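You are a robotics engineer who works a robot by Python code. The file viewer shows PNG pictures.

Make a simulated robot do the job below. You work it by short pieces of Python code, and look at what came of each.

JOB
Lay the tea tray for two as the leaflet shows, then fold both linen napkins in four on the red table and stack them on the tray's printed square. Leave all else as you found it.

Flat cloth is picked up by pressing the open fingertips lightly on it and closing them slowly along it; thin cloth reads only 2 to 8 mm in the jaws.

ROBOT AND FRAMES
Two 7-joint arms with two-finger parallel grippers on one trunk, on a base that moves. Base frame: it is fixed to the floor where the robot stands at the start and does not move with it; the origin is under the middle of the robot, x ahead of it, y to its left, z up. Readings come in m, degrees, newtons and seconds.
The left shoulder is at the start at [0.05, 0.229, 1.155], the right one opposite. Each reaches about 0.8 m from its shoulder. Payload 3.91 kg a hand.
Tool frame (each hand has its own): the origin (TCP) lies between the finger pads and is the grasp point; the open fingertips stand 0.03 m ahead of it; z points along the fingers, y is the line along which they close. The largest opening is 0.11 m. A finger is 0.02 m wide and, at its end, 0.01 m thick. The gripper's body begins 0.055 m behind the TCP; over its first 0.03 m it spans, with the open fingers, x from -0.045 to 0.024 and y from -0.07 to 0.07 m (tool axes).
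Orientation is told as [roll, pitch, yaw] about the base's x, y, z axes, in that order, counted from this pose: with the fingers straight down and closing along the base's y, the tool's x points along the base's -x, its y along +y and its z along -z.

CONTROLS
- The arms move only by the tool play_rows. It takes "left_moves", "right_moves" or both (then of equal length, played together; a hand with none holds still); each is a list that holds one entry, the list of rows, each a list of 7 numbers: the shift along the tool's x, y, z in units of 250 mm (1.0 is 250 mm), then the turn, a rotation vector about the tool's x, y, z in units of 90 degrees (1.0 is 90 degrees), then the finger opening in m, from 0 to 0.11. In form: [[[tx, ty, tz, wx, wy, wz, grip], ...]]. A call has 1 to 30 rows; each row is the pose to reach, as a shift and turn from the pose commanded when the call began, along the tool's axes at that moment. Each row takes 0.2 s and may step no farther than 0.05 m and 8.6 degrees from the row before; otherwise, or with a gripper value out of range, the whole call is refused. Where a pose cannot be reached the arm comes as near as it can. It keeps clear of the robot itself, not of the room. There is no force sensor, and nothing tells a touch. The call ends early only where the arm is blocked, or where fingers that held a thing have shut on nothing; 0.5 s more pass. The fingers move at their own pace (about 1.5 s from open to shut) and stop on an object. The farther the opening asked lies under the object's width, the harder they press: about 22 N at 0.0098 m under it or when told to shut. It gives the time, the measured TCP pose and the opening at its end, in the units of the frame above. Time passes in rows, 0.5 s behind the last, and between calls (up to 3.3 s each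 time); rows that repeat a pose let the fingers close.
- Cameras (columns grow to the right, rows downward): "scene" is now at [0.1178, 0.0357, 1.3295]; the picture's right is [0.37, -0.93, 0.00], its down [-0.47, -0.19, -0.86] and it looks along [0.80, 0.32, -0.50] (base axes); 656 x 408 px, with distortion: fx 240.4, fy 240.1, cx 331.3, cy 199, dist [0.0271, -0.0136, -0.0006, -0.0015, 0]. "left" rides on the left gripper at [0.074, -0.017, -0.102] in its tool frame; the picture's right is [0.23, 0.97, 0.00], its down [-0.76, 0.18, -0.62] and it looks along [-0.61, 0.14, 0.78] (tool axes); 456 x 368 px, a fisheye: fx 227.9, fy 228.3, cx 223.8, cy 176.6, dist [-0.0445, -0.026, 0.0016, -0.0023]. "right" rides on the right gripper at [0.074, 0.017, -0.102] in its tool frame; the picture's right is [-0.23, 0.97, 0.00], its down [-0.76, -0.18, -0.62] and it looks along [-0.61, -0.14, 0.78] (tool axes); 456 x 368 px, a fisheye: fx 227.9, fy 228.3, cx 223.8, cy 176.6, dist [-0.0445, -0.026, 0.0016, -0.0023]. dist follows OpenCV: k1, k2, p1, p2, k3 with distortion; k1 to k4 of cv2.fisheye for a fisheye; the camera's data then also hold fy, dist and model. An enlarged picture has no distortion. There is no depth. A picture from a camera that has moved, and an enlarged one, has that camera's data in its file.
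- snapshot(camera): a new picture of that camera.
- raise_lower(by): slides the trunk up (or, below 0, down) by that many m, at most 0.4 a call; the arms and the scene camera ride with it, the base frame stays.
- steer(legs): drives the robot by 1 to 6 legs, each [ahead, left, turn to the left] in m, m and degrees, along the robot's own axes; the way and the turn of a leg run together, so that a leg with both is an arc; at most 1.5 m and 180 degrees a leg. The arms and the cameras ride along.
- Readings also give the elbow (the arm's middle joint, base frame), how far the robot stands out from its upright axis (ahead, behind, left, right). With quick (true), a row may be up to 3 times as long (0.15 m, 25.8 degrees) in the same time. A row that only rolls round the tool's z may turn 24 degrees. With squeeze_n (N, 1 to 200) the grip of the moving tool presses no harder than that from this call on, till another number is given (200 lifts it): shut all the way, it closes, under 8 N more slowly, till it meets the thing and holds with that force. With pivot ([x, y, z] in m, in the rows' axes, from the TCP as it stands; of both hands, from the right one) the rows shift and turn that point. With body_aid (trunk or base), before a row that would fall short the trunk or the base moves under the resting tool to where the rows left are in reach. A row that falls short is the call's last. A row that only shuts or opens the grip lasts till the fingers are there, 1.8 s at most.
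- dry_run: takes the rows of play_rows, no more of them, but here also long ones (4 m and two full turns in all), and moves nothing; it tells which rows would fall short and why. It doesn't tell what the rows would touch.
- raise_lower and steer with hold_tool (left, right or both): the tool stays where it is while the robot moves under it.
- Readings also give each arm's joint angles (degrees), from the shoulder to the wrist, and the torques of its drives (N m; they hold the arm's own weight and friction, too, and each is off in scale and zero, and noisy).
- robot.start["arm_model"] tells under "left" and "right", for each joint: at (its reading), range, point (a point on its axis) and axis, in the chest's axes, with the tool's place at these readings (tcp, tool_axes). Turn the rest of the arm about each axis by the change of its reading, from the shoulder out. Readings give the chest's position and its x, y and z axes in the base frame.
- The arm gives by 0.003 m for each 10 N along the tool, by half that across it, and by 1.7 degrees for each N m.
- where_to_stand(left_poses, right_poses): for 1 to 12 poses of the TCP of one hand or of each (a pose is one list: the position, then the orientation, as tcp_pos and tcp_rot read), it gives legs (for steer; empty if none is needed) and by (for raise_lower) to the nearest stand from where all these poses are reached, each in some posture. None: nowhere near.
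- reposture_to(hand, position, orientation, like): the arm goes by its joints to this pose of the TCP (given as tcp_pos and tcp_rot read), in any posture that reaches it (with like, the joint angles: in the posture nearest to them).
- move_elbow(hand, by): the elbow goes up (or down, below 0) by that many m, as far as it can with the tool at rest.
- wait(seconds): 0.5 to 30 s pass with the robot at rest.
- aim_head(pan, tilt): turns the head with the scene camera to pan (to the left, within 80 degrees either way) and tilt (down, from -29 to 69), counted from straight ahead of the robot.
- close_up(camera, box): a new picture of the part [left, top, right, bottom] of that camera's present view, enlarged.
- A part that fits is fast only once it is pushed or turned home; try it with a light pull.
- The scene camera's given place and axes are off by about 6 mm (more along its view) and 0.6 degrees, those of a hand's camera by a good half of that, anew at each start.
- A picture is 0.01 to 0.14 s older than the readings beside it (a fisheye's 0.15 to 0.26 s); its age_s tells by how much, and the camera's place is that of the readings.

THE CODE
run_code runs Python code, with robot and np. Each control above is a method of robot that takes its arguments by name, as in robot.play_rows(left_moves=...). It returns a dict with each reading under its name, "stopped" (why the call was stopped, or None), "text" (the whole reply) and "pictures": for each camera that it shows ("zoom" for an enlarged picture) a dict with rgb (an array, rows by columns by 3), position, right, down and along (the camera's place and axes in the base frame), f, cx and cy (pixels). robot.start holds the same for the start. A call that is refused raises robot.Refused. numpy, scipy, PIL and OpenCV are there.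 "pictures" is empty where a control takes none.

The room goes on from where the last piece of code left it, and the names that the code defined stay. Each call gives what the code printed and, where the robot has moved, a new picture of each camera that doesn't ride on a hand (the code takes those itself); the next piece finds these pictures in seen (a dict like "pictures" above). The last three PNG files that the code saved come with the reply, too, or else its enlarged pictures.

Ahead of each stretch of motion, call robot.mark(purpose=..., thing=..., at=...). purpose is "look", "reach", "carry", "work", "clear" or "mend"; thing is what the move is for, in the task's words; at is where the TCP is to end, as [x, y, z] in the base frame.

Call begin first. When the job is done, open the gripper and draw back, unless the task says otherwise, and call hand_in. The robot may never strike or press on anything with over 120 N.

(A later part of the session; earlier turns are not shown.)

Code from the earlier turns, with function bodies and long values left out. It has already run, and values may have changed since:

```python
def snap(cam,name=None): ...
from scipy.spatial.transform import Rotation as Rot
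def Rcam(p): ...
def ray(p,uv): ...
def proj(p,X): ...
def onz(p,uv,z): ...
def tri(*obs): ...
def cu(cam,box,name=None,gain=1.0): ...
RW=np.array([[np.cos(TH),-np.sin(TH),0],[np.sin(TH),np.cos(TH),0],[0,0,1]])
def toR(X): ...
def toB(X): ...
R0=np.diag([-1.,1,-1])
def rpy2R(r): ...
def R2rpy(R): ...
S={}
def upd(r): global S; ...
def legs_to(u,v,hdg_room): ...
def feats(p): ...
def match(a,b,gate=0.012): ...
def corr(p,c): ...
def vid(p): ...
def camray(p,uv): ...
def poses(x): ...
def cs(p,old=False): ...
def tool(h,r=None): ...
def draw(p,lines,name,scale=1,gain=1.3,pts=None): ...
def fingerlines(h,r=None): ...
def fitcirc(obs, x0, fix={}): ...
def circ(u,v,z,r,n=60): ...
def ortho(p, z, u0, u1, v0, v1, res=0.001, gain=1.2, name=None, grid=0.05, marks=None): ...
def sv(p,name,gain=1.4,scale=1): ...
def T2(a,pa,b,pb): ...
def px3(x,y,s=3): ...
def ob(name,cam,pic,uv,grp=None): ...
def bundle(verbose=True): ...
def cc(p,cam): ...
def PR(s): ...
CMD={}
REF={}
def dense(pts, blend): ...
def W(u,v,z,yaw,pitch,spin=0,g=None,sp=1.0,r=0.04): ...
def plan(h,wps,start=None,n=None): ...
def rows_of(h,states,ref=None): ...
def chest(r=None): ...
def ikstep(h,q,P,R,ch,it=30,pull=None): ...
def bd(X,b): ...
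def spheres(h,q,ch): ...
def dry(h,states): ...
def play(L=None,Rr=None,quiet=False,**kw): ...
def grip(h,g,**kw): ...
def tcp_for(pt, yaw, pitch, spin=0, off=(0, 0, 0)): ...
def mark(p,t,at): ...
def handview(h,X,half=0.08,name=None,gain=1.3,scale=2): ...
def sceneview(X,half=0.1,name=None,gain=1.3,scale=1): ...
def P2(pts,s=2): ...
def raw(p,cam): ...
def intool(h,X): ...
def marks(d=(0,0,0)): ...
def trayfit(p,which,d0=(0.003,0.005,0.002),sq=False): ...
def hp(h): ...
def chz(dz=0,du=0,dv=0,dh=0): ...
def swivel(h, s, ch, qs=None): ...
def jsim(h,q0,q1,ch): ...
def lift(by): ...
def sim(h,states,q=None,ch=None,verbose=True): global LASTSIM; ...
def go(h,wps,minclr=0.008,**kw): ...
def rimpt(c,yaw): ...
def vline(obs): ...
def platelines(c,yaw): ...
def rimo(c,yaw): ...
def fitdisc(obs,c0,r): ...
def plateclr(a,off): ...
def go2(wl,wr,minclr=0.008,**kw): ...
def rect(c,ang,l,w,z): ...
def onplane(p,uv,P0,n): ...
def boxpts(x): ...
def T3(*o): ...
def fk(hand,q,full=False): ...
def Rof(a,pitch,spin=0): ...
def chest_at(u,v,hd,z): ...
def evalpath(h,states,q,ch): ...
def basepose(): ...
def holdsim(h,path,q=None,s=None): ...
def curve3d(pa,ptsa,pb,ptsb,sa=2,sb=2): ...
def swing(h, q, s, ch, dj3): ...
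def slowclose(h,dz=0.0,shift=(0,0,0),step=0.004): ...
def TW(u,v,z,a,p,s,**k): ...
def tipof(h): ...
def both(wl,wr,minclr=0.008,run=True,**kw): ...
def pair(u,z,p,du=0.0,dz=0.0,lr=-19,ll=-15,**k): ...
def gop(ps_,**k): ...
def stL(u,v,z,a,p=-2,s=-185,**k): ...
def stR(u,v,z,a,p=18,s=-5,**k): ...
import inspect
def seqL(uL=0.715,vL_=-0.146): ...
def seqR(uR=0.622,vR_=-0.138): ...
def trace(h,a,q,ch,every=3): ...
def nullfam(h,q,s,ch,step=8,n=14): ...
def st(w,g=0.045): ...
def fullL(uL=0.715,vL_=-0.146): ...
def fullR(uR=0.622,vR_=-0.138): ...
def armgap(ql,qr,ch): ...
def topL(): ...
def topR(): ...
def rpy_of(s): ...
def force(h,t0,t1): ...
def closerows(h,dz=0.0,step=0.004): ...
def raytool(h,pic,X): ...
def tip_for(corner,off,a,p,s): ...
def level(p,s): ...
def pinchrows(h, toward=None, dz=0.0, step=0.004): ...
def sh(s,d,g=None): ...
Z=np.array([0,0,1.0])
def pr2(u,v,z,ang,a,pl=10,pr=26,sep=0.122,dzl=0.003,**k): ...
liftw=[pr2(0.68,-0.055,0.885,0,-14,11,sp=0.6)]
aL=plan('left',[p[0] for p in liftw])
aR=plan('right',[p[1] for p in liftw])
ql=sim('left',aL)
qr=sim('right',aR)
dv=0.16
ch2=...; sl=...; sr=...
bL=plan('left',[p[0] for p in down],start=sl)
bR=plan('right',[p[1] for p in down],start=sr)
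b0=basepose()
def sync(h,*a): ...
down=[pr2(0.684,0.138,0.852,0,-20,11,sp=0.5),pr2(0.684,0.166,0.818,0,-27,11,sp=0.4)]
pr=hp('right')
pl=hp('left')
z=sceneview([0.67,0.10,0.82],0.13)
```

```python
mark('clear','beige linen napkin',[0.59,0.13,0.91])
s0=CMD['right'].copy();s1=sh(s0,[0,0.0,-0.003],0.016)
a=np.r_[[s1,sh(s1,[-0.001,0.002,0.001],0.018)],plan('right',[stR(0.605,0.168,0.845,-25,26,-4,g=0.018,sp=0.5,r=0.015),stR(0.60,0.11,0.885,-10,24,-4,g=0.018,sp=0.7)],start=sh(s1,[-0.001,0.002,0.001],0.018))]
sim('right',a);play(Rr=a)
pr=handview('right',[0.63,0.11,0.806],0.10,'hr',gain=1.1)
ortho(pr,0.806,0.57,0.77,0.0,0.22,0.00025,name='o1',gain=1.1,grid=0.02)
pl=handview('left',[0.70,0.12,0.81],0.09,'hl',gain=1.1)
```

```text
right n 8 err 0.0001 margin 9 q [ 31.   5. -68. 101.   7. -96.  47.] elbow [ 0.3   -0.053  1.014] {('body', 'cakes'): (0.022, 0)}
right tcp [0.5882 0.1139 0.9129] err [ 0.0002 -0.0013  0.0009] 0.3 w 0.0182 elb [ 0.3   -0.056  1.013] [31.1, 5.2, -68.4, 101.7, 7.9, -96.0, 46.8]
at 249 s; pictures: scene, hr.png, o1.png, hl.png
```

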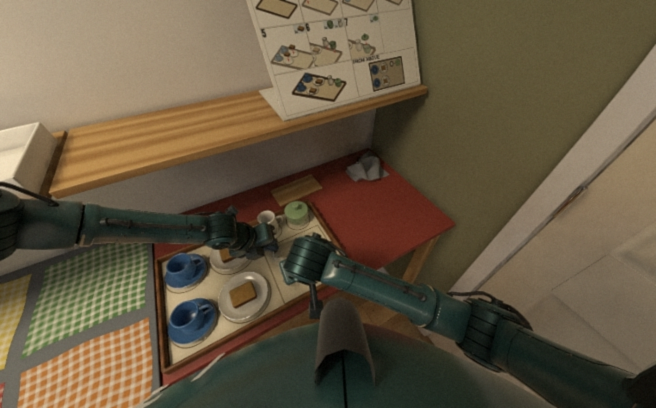

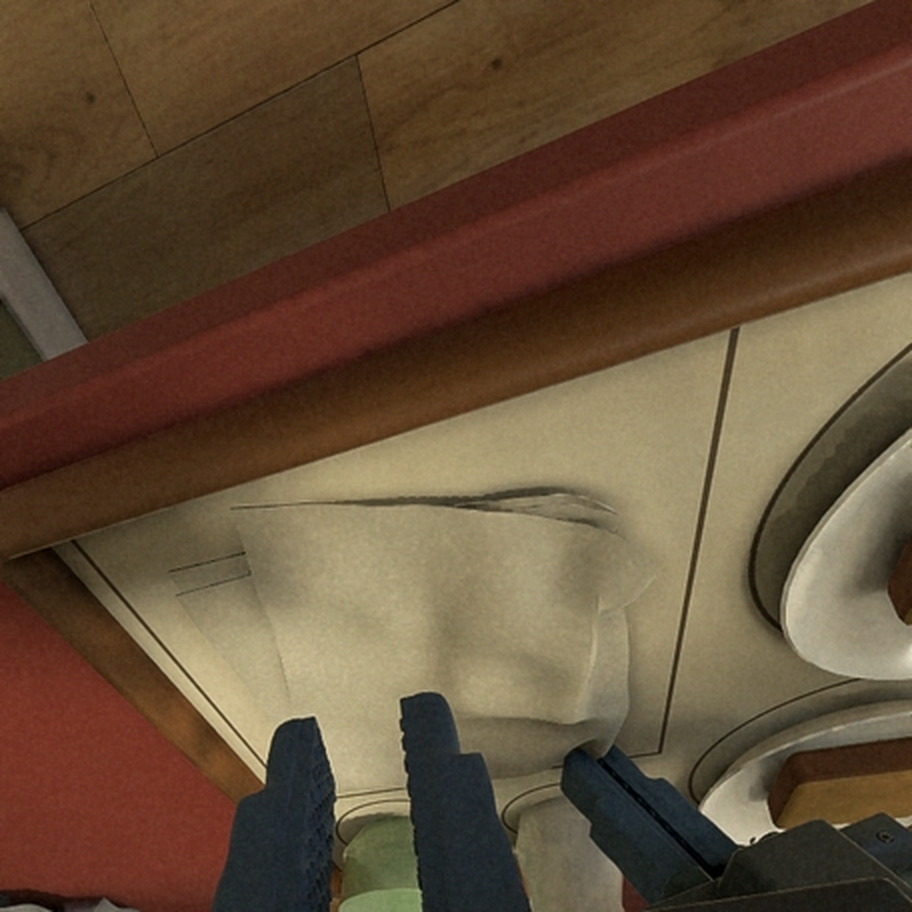

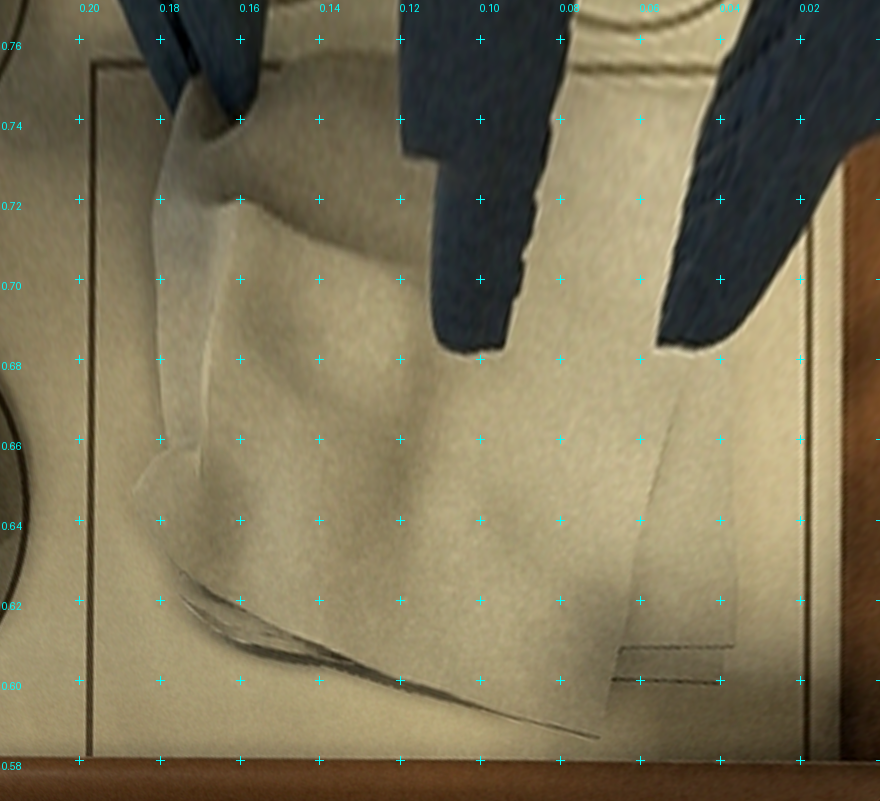

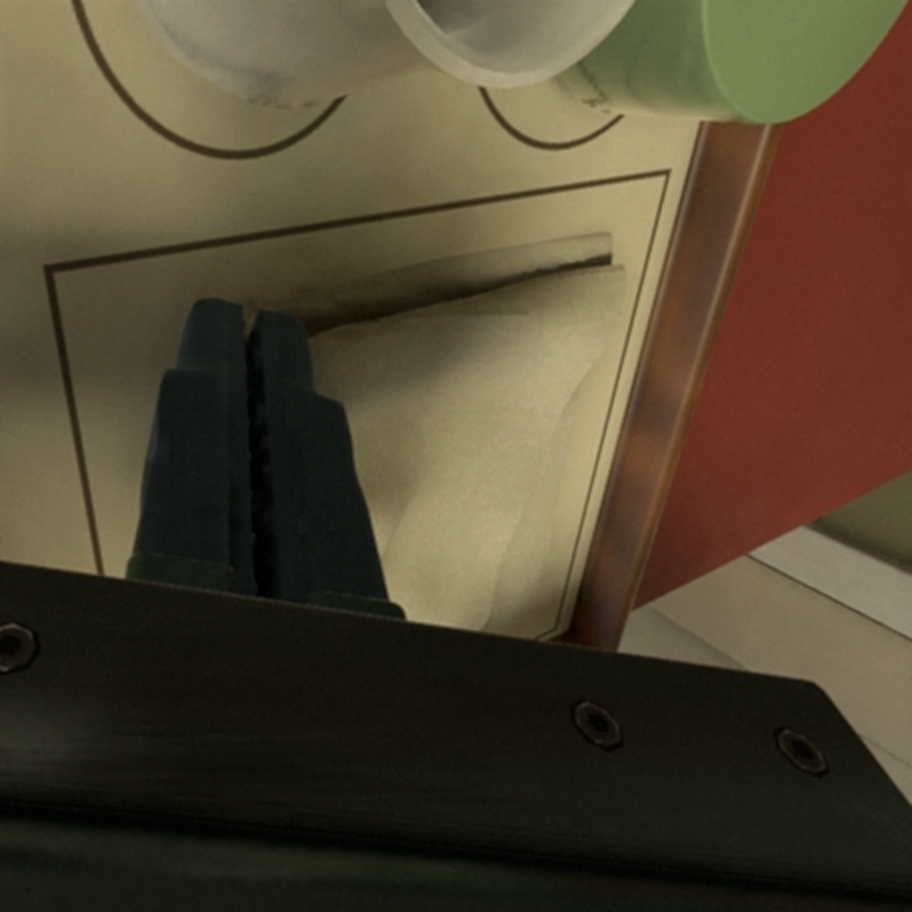

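```python
a0=level(24,-4);t0_=tip_for([0.622,0.103,0.8085],[0.0105,0,0],a0,24,-4)
mark('work','beige linen napkin',t0_+[0,-0.025,0.03])
go('right',[stR(t0_[0],t0_[1]+0.002,0.835,a0,24,-4,sp=0.6,r=0.01),stR(*t0_,a0,24,-4,sp=0.25)])
P,R=tool('right');print([toR(P+R@[0.0105,y_,0.03]).round(4) for y_ in(0.009,-0.009)])
pr=handview('right',[0.63,0.10,0.806],0.06,'hr',gain=1.2)
```

```text
right n 6 err 0.0001 margin 21 q [ 30.   6. -66.  87.  14. -76.  41.] elbow [ 0.292 -0.057  1.01 ] {}
right tcp [0.62   0.1024 0.84  ] err [ 0.0006 -0.0008 -0.0002] 0.3 w 0.0182 elb [ 0.29  -0.056  1.009] [29.2, 6.1, -65.5, 87.0, 13.4, -75.5, 40.5]
[array([0.6234, 0.1112, 0.8083]), array([0.6221, 0.0933, 0.8083])]
at 250 s; pictures: scene, hr.png
```

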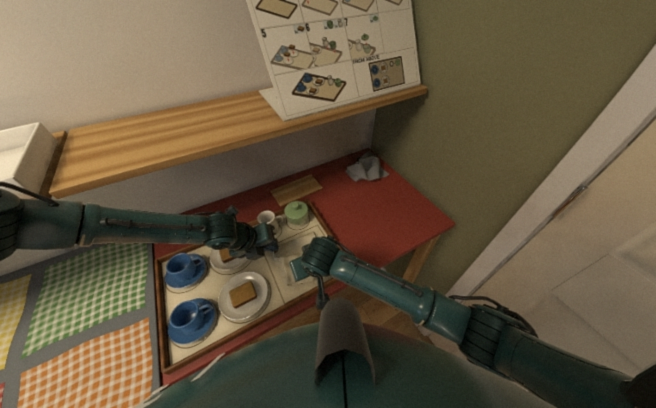

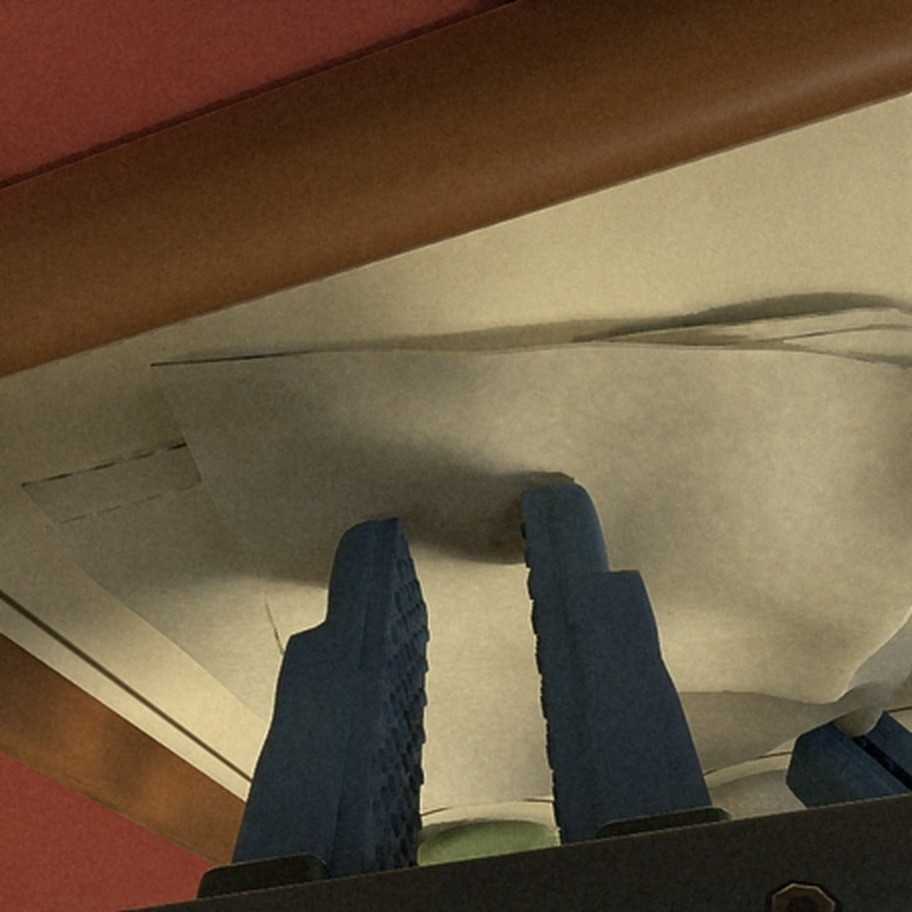

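```python
a1=level(24,5);t1=tip_for([0.620,0.077,0.8075],[0.0105,0,0],a1,24,5)
go('right',[stR(*(t0_-Z*0.001),a0,24,-4,sp=0.2,r=0.001),stR(*t1,a1,24,5,sp=0.2)])
pr=handview('right',[0.64,0.10,0.806],0.09,'hr',gain=1.2)
ortho(pr,0.806,0.57,0.77,0.0,0.22,0.00025,name='o1',gain=1.1,grid=0.02)
```

```text
right n 7 err 0.0001 margin 30 q [ 31.  12. -65.  89.  21. -71.  29.] elbow [ 0.283 -0.086  1.017] {}
right tcp [0.6175 0.0765 0.8393] err [ 0.0002 -0.0003  0.0001] 0.4 w 0.018 elb [ 0.282 -0.086  1.016] [31.0, 11.7, -65.1, 88.8, 21.3, -70.7, 29.2]
at 252 s; pictures: scene, hr.png, o1.png
```

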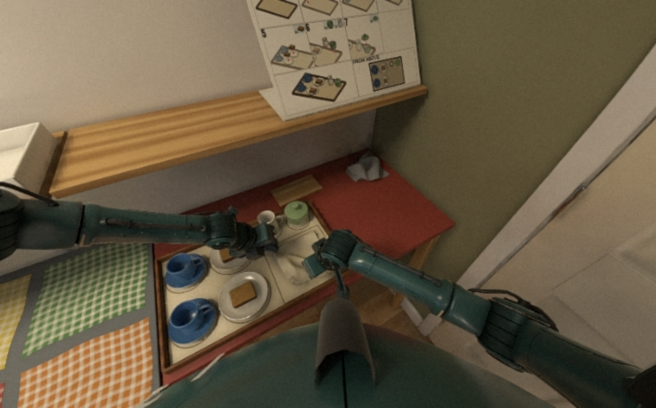

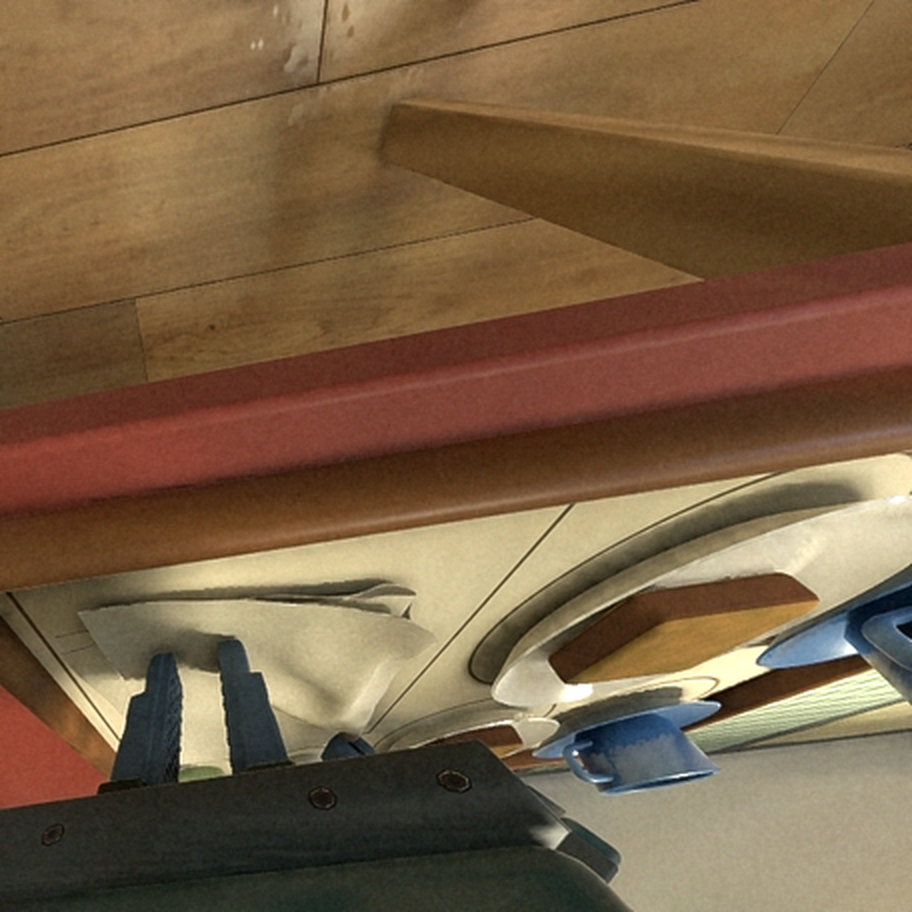

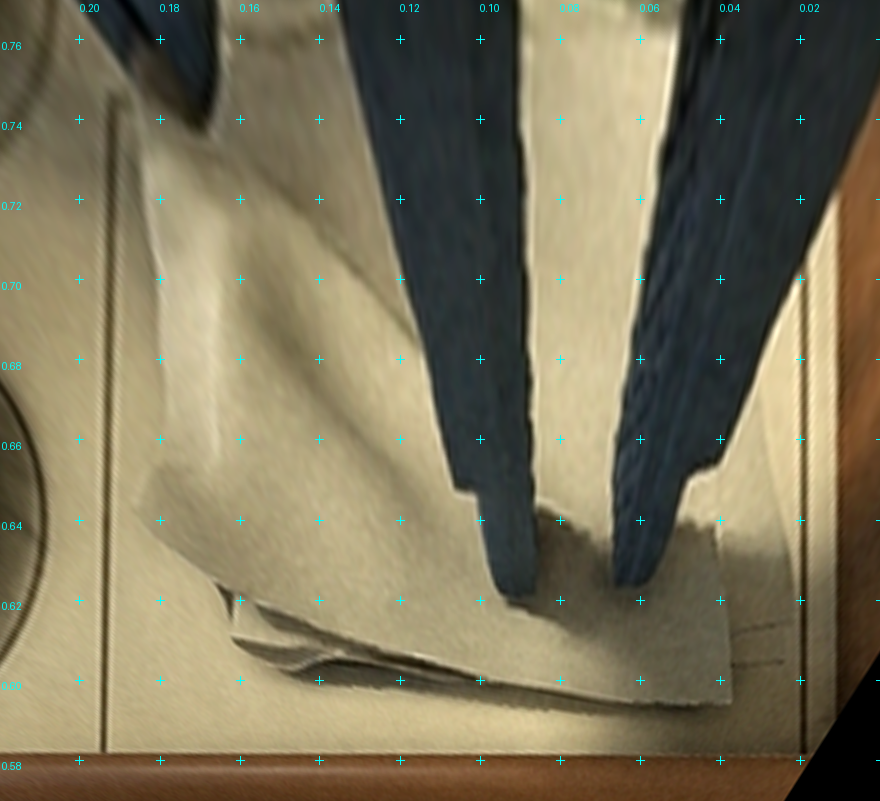

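```python
mark('clear','beige linen napkin',[0.58,0.0,0.95])
s1=sh(CMD['left'],[0,0,-0.003],0.016);s2=sh(s1,[0,0.001,0.001],0.018)
A_=np.r_[[s1,s2],plan('left',[stL(0.738,0.178,0.85,-25,11,-191,g=0.018,sp=0.5,r=0.015),stL(0.68,0.21,0.93,-15,12,-165,g=0.03)],start=s2)]
B_=plan('right',[stR(0.629,0.077,0.84,level(24,5),24,5,sp=0.5,r=0.015),stR(0.61,-0.02,0.91,-3,32,5,g=0.03)],n=len(A_))
sim('left',A_);sim('right',B_)
play(L=A_,Rr=B_)
z=sceneview([0.67,0.10,0.81],0.11,'z1',1.2,2)
g1=sceneview([0.93,-0.28,0.82],0.11,'g1',1.8,2)
print(g1['position'],g1['f'])
```

```text
left n 9 err 0.0001 margin 22 q [  87.   53. -115.  122.   56.  -56.  -56.] elbow [0.674 0.54  1.257] {('body', 'cakes'): (0.027, 0)}
right n 9 err 0.0001 margin 34 q [ 33.  28. -58. 110.  23. -77.  29.] elbow [ 0.238 -0.159  1.045] {}
left tcp [0.6737 0.2166 0.9592] err [-0.0002 -0.0011  0.0009] 0.2 w 0.0302 elb [0.675 0.54  1.256] [86.7, 52.5, -114.7, 121.6, 55.6, -56.9, -56.1]
right tcp [ 0.5946 -0.0193  0.9355] err [ 0.0005 -0.0009  0.0001] 0.3 w 0.0293 elb [ 0.239 -0.16   1.047] [33.6, 28.1, -58.3, 110.0, 24.1, -76.8, 29.0]
[0.2355 0.3123 1.4242] 1800.5
at 254 s; pictures: scene, z1.png, g1.png
```

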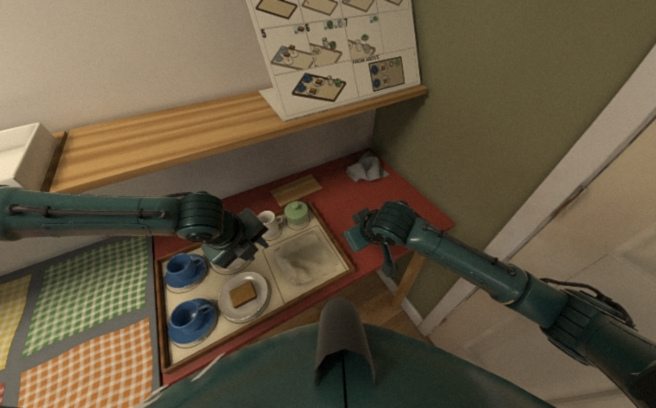

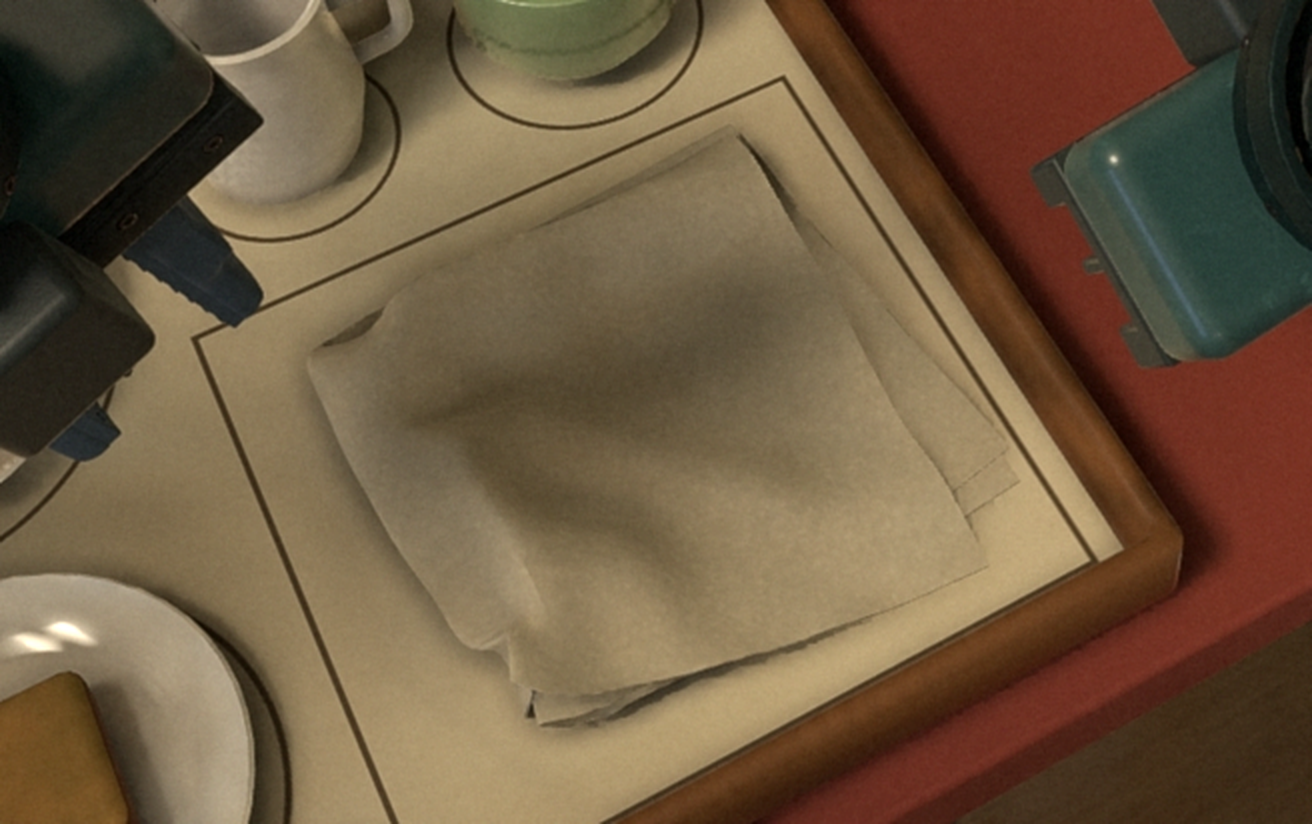

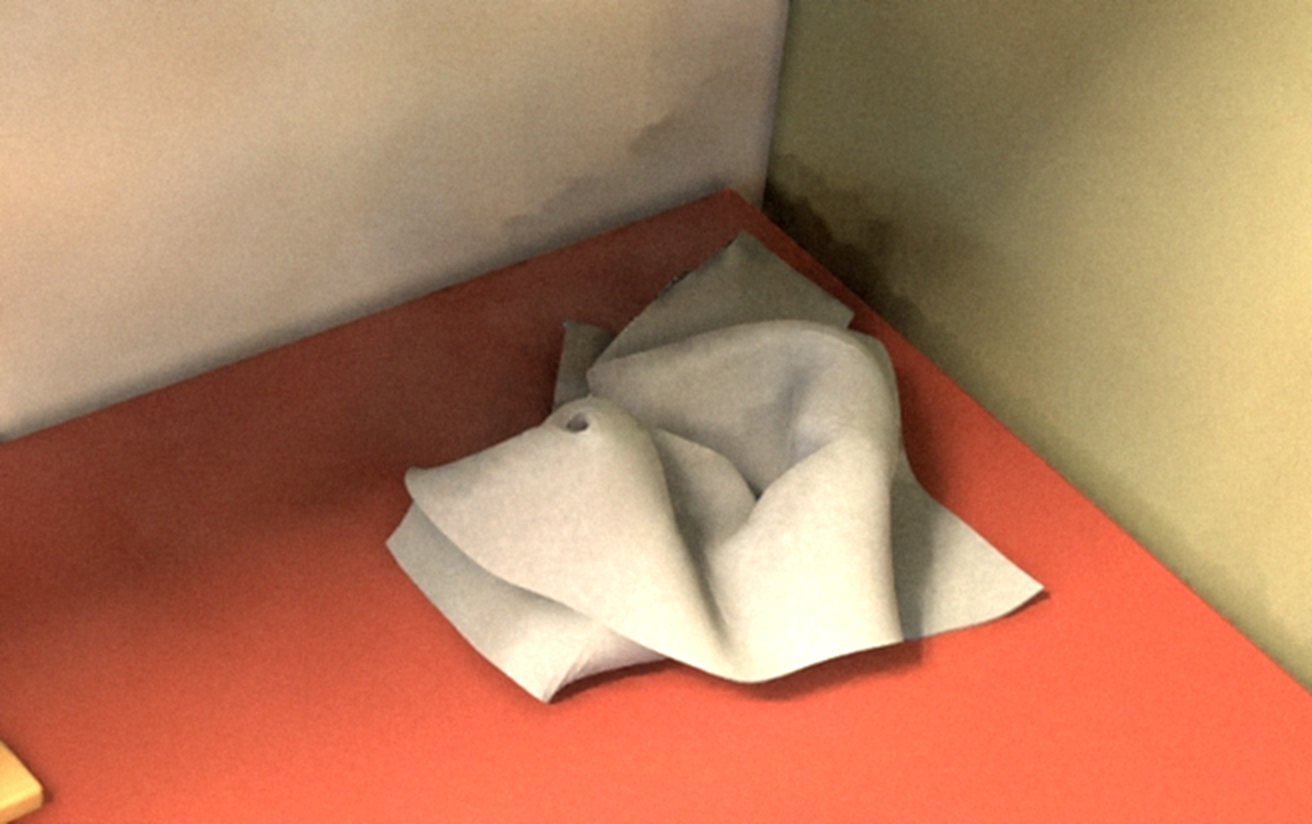

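```python
g1=sceneview([0.93,-0.28,0.82],0.09,'g1',1.6,2)
gr=handview('right',[0.93,-0.28,0.82],0.12,'gr',gain=1.7)
gl=handview('left',[0.93,-0.28,0.82],0.12,'gl',gain=1.7)
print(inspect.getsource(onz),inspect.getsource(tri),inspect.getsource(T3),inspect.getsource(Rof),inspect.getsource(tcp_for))
```

```text
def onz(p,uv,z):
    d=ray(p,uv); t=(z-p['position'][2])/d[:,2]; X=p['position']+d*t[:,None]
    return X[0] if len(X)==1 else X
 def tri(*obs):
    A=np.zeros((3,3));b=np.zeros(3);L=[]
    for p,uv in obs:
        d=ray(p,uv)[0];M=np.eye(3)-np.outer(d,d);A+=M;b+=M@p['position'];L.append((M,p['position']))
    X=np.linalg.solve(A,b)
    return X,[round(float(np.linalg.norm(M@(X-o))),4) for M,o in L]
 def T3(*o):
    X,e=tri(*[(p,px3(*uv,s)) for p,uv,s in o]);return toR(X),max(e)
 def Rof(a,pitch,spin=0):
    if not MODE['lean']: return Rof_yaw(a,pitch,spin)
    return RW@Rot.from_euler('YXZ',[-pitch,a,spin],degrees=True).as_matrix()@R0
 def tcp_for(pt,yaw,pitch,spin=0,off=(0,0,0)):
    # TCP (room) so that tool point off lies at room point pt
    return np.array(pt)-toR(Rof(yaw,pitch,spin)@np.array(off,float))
at 254 s; pictures: g1.png, gr.png, gl.png
```

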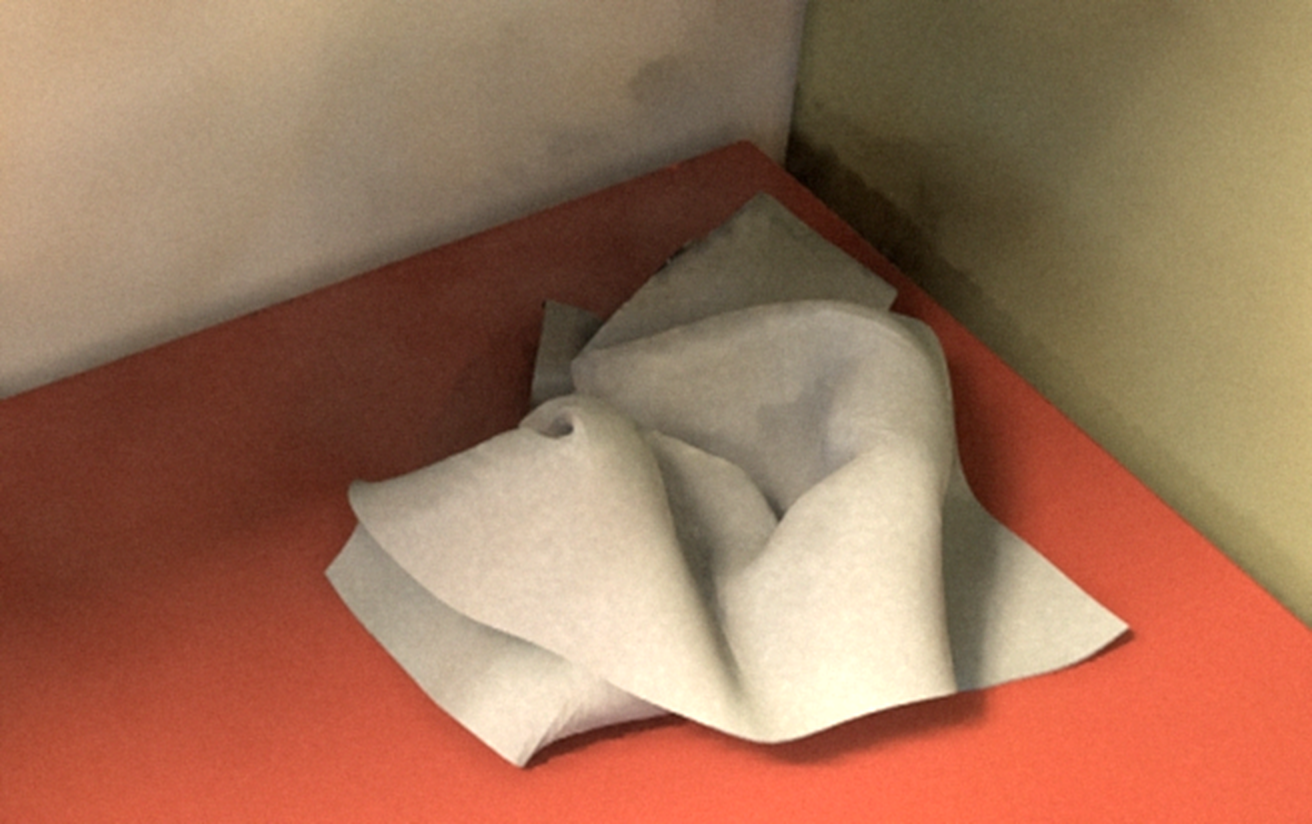

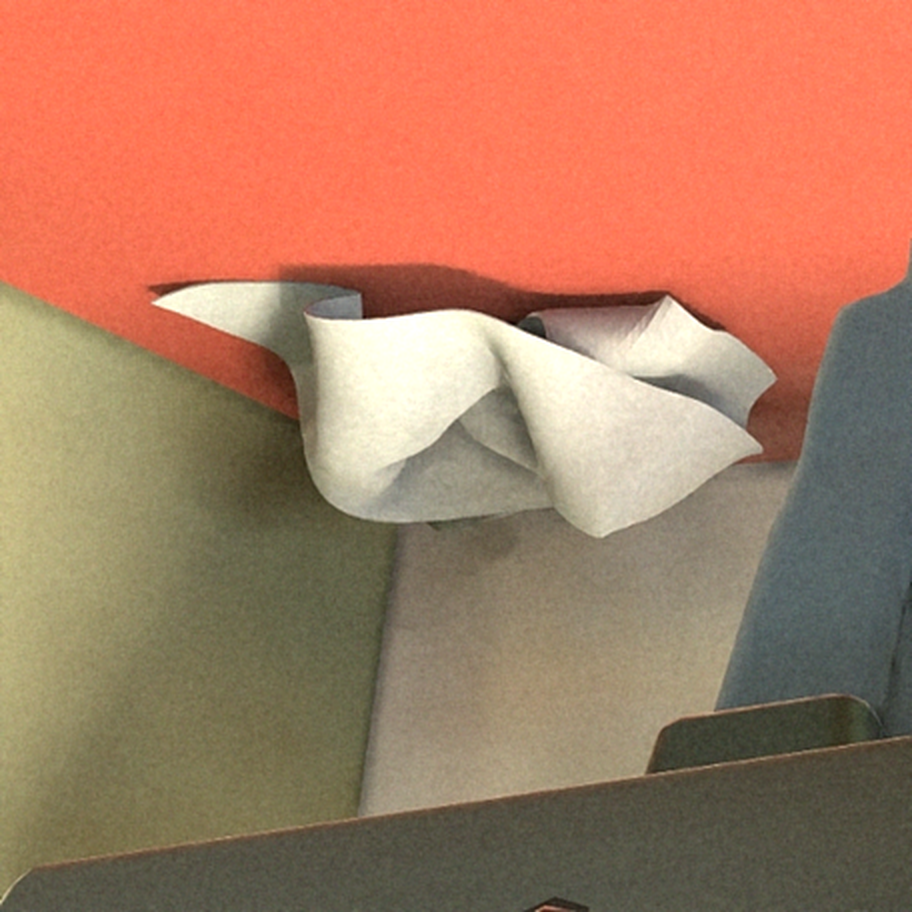

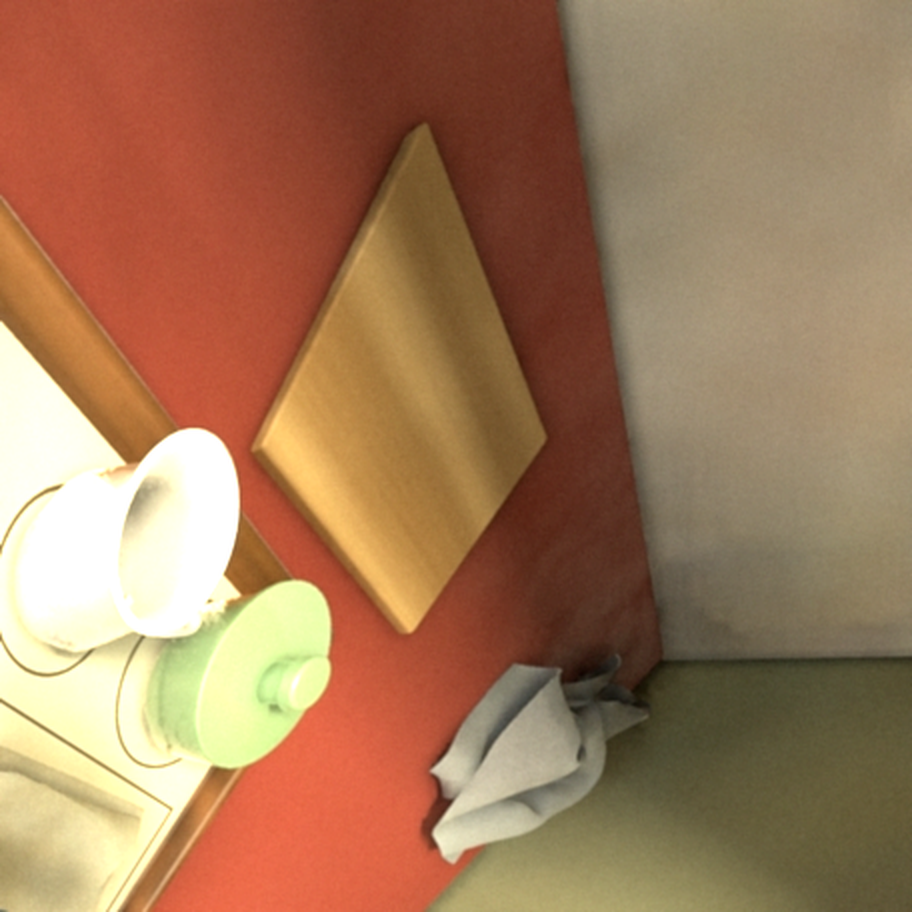

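```python
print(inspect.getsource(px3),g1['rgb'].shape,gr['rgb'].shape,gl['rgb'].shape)
pts={'K1':[(g1,(1130,627),2),(gr,(153,302),2)],
'up':[(g1,(350,488),2),(gr,(762,451),2),(gl,(560,669),2)],
'lowL':[(g1,(325,572),2),(gr,(776,377),2),(gl,(516,664),2)],
'nearL':[(g1,(523,767),2),(gr,(668,296),2),(gl,(431,771),2)],
'lobeR':[(g1,(957,692),2),(gr,(306,315),2),(gl,(452,862),2)],
'front':[(g1,(770,742),2),(gr,(470,311),2)],
'peak':[(g1,(580,397),2),(gr,(600,536),2),(gl,(580,765),2)],
'far1':[(g1,(545,302),2),(gl,(617,655),2)],'far2':[(g1,(765,193),2),(gl,(648,712),2)]}
GP={}
for k,o in pts.items(): GP[k]=T3(*o)[0];print(k,T3(*o))
print(toR(onz(gr,px3(360,296,2),0.798)))
```

```text
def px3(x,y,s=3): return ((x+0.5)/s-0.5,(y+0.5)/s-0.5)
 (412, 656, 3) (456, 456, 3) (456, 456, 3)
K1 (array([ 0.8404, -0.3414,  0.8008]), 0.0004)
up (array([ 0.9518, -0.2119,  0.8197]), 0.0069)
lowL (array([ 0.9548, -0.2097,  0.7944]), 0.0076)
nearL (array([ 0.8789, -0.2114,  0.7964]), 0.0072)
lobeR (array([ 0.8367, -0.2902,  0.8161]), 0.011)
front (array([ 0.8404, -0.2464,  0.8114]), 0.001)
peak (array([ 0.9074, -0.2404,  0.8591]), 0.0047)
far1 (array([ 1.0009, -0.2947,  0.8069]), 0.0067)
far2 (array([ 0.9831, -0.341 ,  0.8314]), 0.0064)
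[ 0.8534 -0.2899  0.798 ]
at 254 s; pictures: none, as the robot has not moved
```

```python
g2=sceneview([0.93,-0.225,0.82],0.05,'g2',1.6,2)
gr2=handview('right',[0.93,-0.225,0.82],0.06,'gr2',gain=1.7)
gl2=handview('left',[0.93,-0.25,0.82],0.04,'gl2',gain=1.7)
```

```text
at 254 s; pictures: g2.png, gr2.png, gl2.png
```

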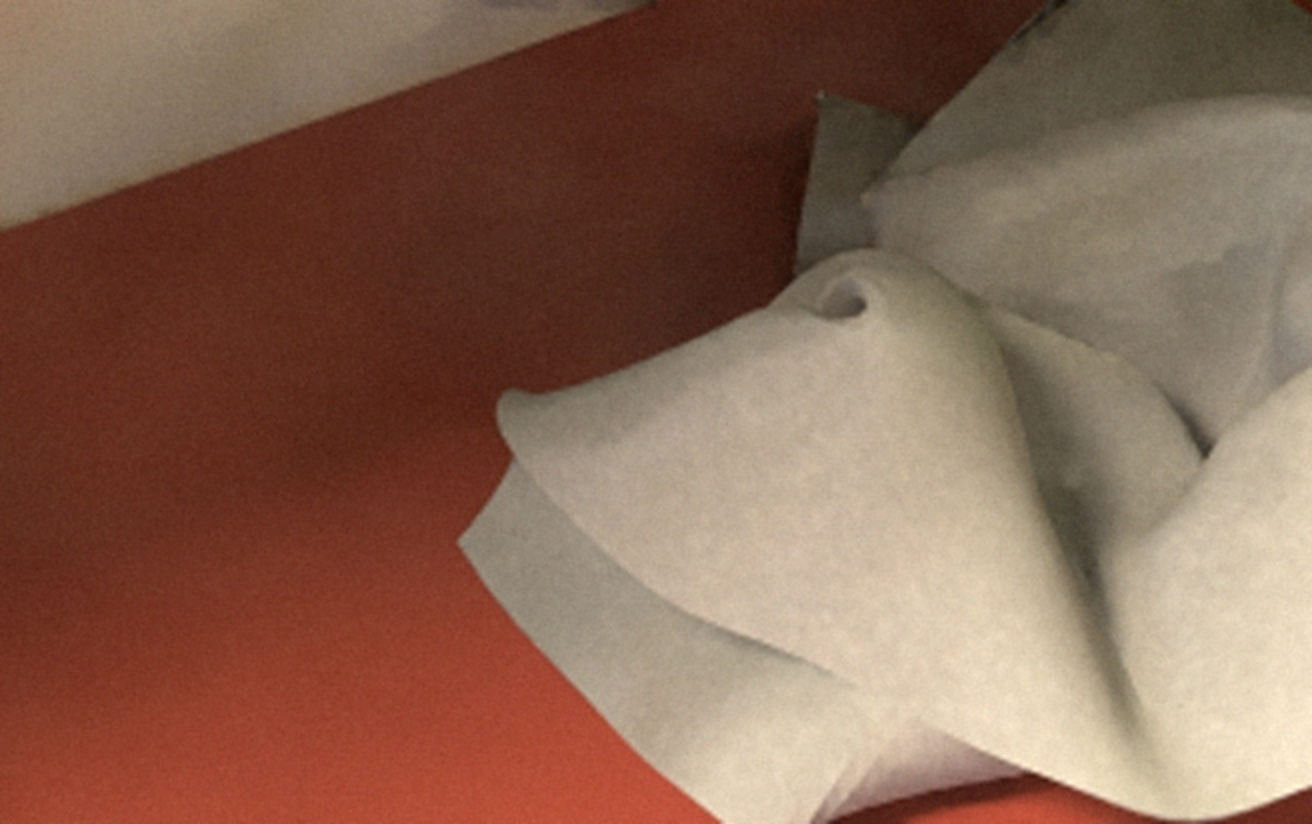

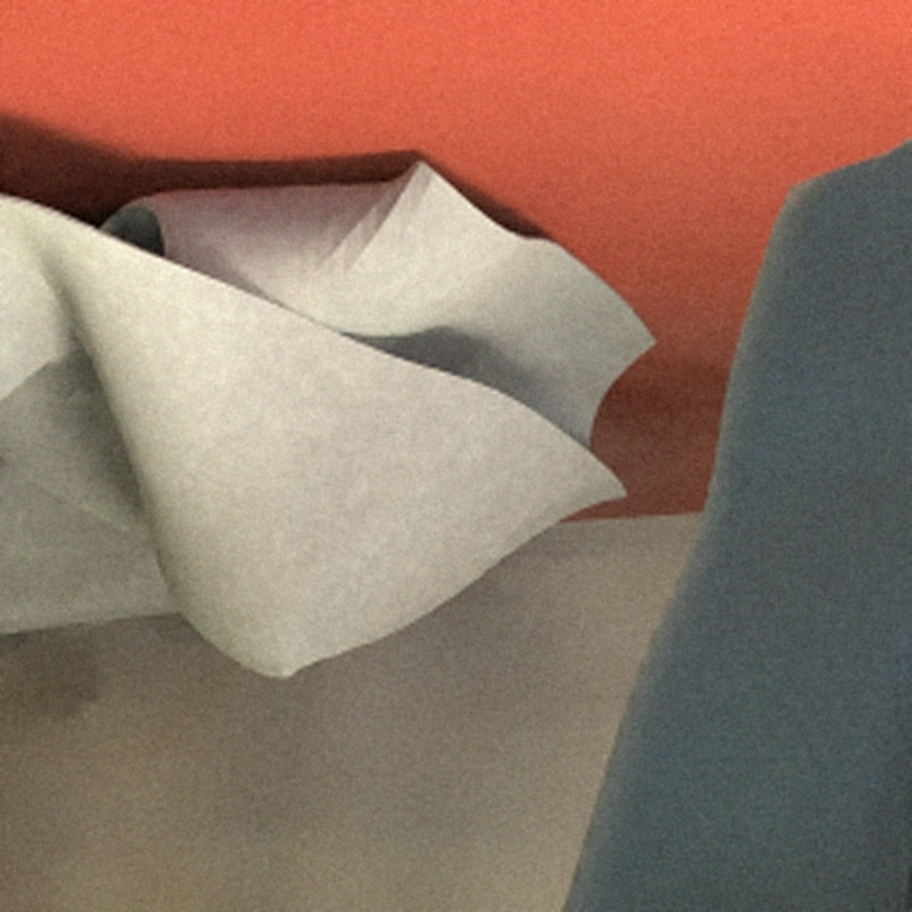

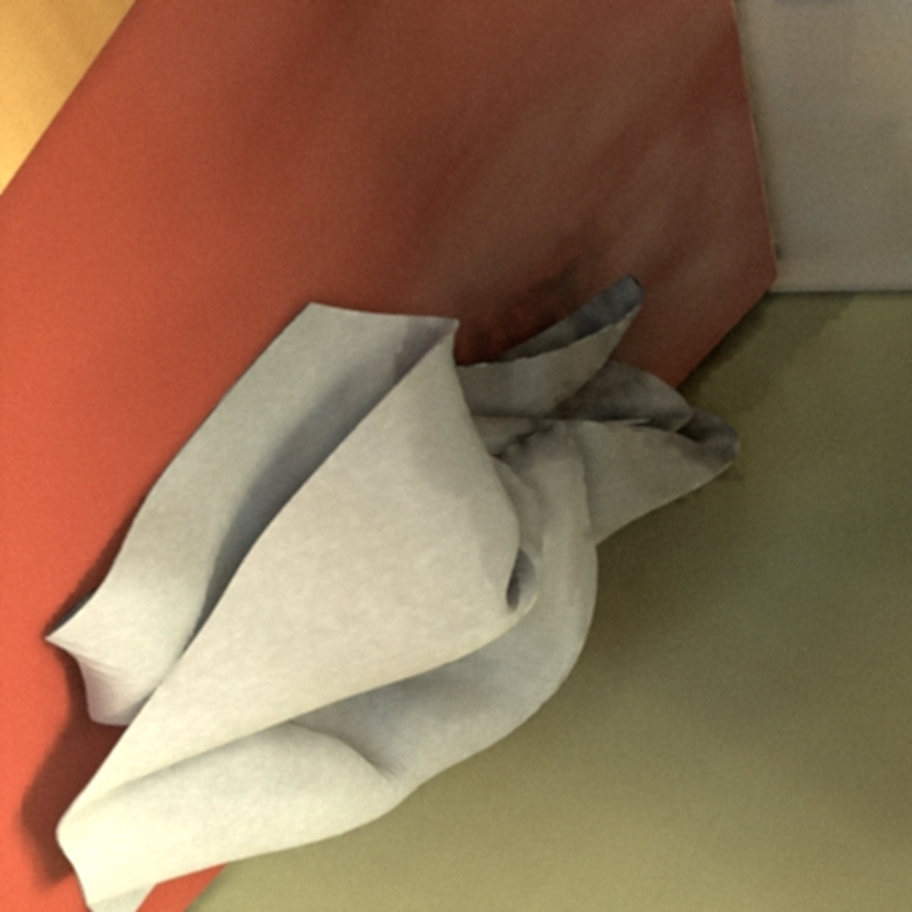

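```python
def YW(u,v,z,psi,p,flip=0,roll=0,**k):
    R=Rot.from_euler('ZYX',[psi,-p,roll],degrees=True)*Rot.from_euler('z',flip,degrees=True);e=R.as_euler('YXZ',degrees=True)
    sp_=e[2]+360*round((psi+flip-e[2])/360);return TW(u,v,z,e[1],-e[0],sp_,**k)
vL,vR=-0.058,-0.303
def pq(u,z,p,dz=0.002,**k): return YW(u,vL,z+dz,-15,p,**k),YW(u,vR,z,-12,p,**k)
hang=[pq(0.56,1.11,47)]
sweep=[pq(0.562,1.07,47),pq(0.62,1.04,47),pq(0.69,1.0,47),pq(0.755,0.95,46),pq(0.80,0.90,45)]
arc=[pq(0.76,0.915,43),pq(0.70,0.915,40),pq(0.645,0.875,38),pq(0.62,0.815,36)]
K1w=[YW(0.80,-0.305,0.86,-22,40,g=0.028),YW(0.856,-0.322,0.805,-22,40)]
dragw=[YW(0.80,-0.30,0.86,-20,40),YW(0.68,-0.2,0.95,-12,42)]
b0=basepose();SP=(0.19,0.125,-22,1.276)
for P1 in[(0.26,0.12,-22,1.276),(0.24,0.13,-14,1.276),(0.23,0.14,-8,1.276),(0.27,0.15,-15,1.276)]:
    path=[b0+(np.array(P1)-b0)*t for t in np.linspace(0,1,8)[1:]];ch=chest_at(*P1);print('P1',P1)
    q=holdsim('right',path);holdsim('left',path);a=plan('right',K1w);e=evalpath('right',a,q,ch);print('  reach',[float(x) for x in e[:5]],e[5].round(0));sim('right',a,q=q,ch=ch)
    b=plan('right',dragw,start=a[-1]);e=evalpath('right',b,e[5],ch);print('  drag',[float(x) for x in e[:5]],e[5].round(0))
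    q=holdsim('right',[np.array(P1)+(np.array(SP)-P1)*t for t in np.linspace(0,1,6)[1:]],q=e[5],s=b[-1])
    c=plan('right',[p[1] for p in hang+sweep+arc],start=b[-1]);e=evalpath('right',c,q,chest_at(*SP));print('  spread',[float(x) for x in e[:5]],e[5].round(0))
```

```text
P1 (0.26, 0.12, -22, 1.276)
right q [ 26.  18. -67. 119.   6. -92.  45.] elbow [ 0.319 -0.238  1.01 ] clr 0.066 mg 23 e 0.0000
left q [  88.   72. -121.  132.   53.  -52.  -72.] elbow [0.606 0.539 1.263] clr 0.858 mg 12 e 0.0000
  reach [0.0, 3.0, 4.0, 0.019, 0.215] [ 54.   3. -49.  18.  27. -28.  23.]
right n 12 err 0.0000 margin 16 q [ 54.   3. -49.  18.  27. -28.  23.] elbow [ 0.462 -0.207  1.106] {('body', 'wall'): (0.021, 11)}
  drag [0.0, 17.0, 4.0, -0.014, 0.316] [ 29.  36. -49. 115.  17. -74.  46.]
right q [ 37.  28. -50. 100.  19. -71.  41.] elbow [ 0.268 -0.295  1.059] clr -0.009 mg 31 e 0.0000
  spread [0.0, 16.0, 4.0, -0.068, 0.345] [ 26.  37. -46.  85.  27. -49.  29.]
P1 (0.24, 0.13, -14, 1.276)
right q [ 25.  25. -62. 122.   7. -92.  48.] elbow [ 0.329 -0.248  1.018] clr 0.056 mg 22 e 0.0000
left q [  89.   56. -118.  122.   61.  -50.  -76.] elbow [0.585 0.535 1.264] clr 0.852 mg 21 e 0.0000
  reach [0.0, 14.0, 4.0, 0.01, 0.237] [ 50.  14. -46.  29.  26. -32.  28.]
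right n 12 err 0.0000 margin 23 q [ 50.  14. -46.  29.  26. -32.  28.] elbow [ 0.451 -0.224  1.09 ] {('elbow', 'doorframe'): (0.021, 6), ('body', 'wall'): (0.021, 11)}
  drag [0.0, 24.0, 4.0, -0.027, 0.341] [ 24.  45. -43. 118.  18. -72.  50.]
right q [ 37.  28. -50. 100.  19. -71.  42.] elbow [ 0.268 -0.295  1.059] clr -0.019 mg 30 e 0.0000
  spread [0.0, 16.0, 4.0, -0.068, 0.345] [ 26.  37. -46.  85.  27. -49.  30.]
P1 (0.23, 0.14, -8, 1.276)
right q [ 22.  32. -58. 125.   8. -92.  51.] elbow [ 0.338 -0.256  1.027] clr 0.048 mg 19 e 0.0000
left q [  89.   45. -116.  114.   66.  -50.  -80.] elbow [0.569 0.533 1.262] clr 0.847 mg 23 e 0.0000
  reach [0.0, 20.0, 4.0, 0.002, 0.251] [ 46.  23. -44.  37.  27. -34.  31.]
right n 12 err 0.0001 margin 20 q [ 46.  23. -44.  37.  27. -34.  31.] elbow [ 0.447 -0.233  1.083] {('elbow', 'doorframe'): (0.013, 5), ('elbow', 'wall'): (0.028, 5), ('body', 'wall'): (0.021, 11)}
  drag [0.0, 24.0, 4.0, -0.038, 0.36] [ 19.  53. -38. 120.  20. -69.  55.]
right q [ 37.  28. -50. 100.  19. -71.  42.] elbow [ 0.268 -0.295  1.06 ] clr -0.027 mg 28 e 0.0000
  spread [0.0, 16.0, 4.0, -0.068, 0.346] [ 26.  37. -46.  85.  27. -49.  30.]
P1 (0.27, 0.15, -15, 1.276)
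right q [ 21.  30. -62. 128.   6. -92.  49.] elbow [ 0.328 -0.248  1.022] clr 0.056 mg 16 e 0.0000
left q [  87.   55. -118.  127.   55.  -54.  -67.] elbow [0.627 0.542 1.258] clr 0.861 mg 17 e 0.0001
  reach [0.0, 17.0, 4.0, 0.011, 0.223] [ 45.  21. -47.  41.  26. -35.  30.]
right n 12 err 0.0001 margin 17 q [ 45.  21. -47.  41.  26. -35.  30.] elbow [ 0.445 -0.234  1.077] {('elbow', 'doorframe'): (0.022, 5), ('body', 'wall'): (0.021, 11)}
  drag [0.0, 22.0, 4.0, -0.024, 0.35] [ 21.  51. -42. 122.  20. -69.  51.]
right q [ 37.  28. -50. 100.  19. -71.  42.] elbow [ 0.268 -0.296  1.06 ] clr -0.016 mg 26 e 0.0000
  spread [0.0, 16.0, 4.0, -0.069, 0.346] [ 26.  37. -46.  85.  27. -49.  30.]
at 254 s; pictures: none, as the robot has not moved
```

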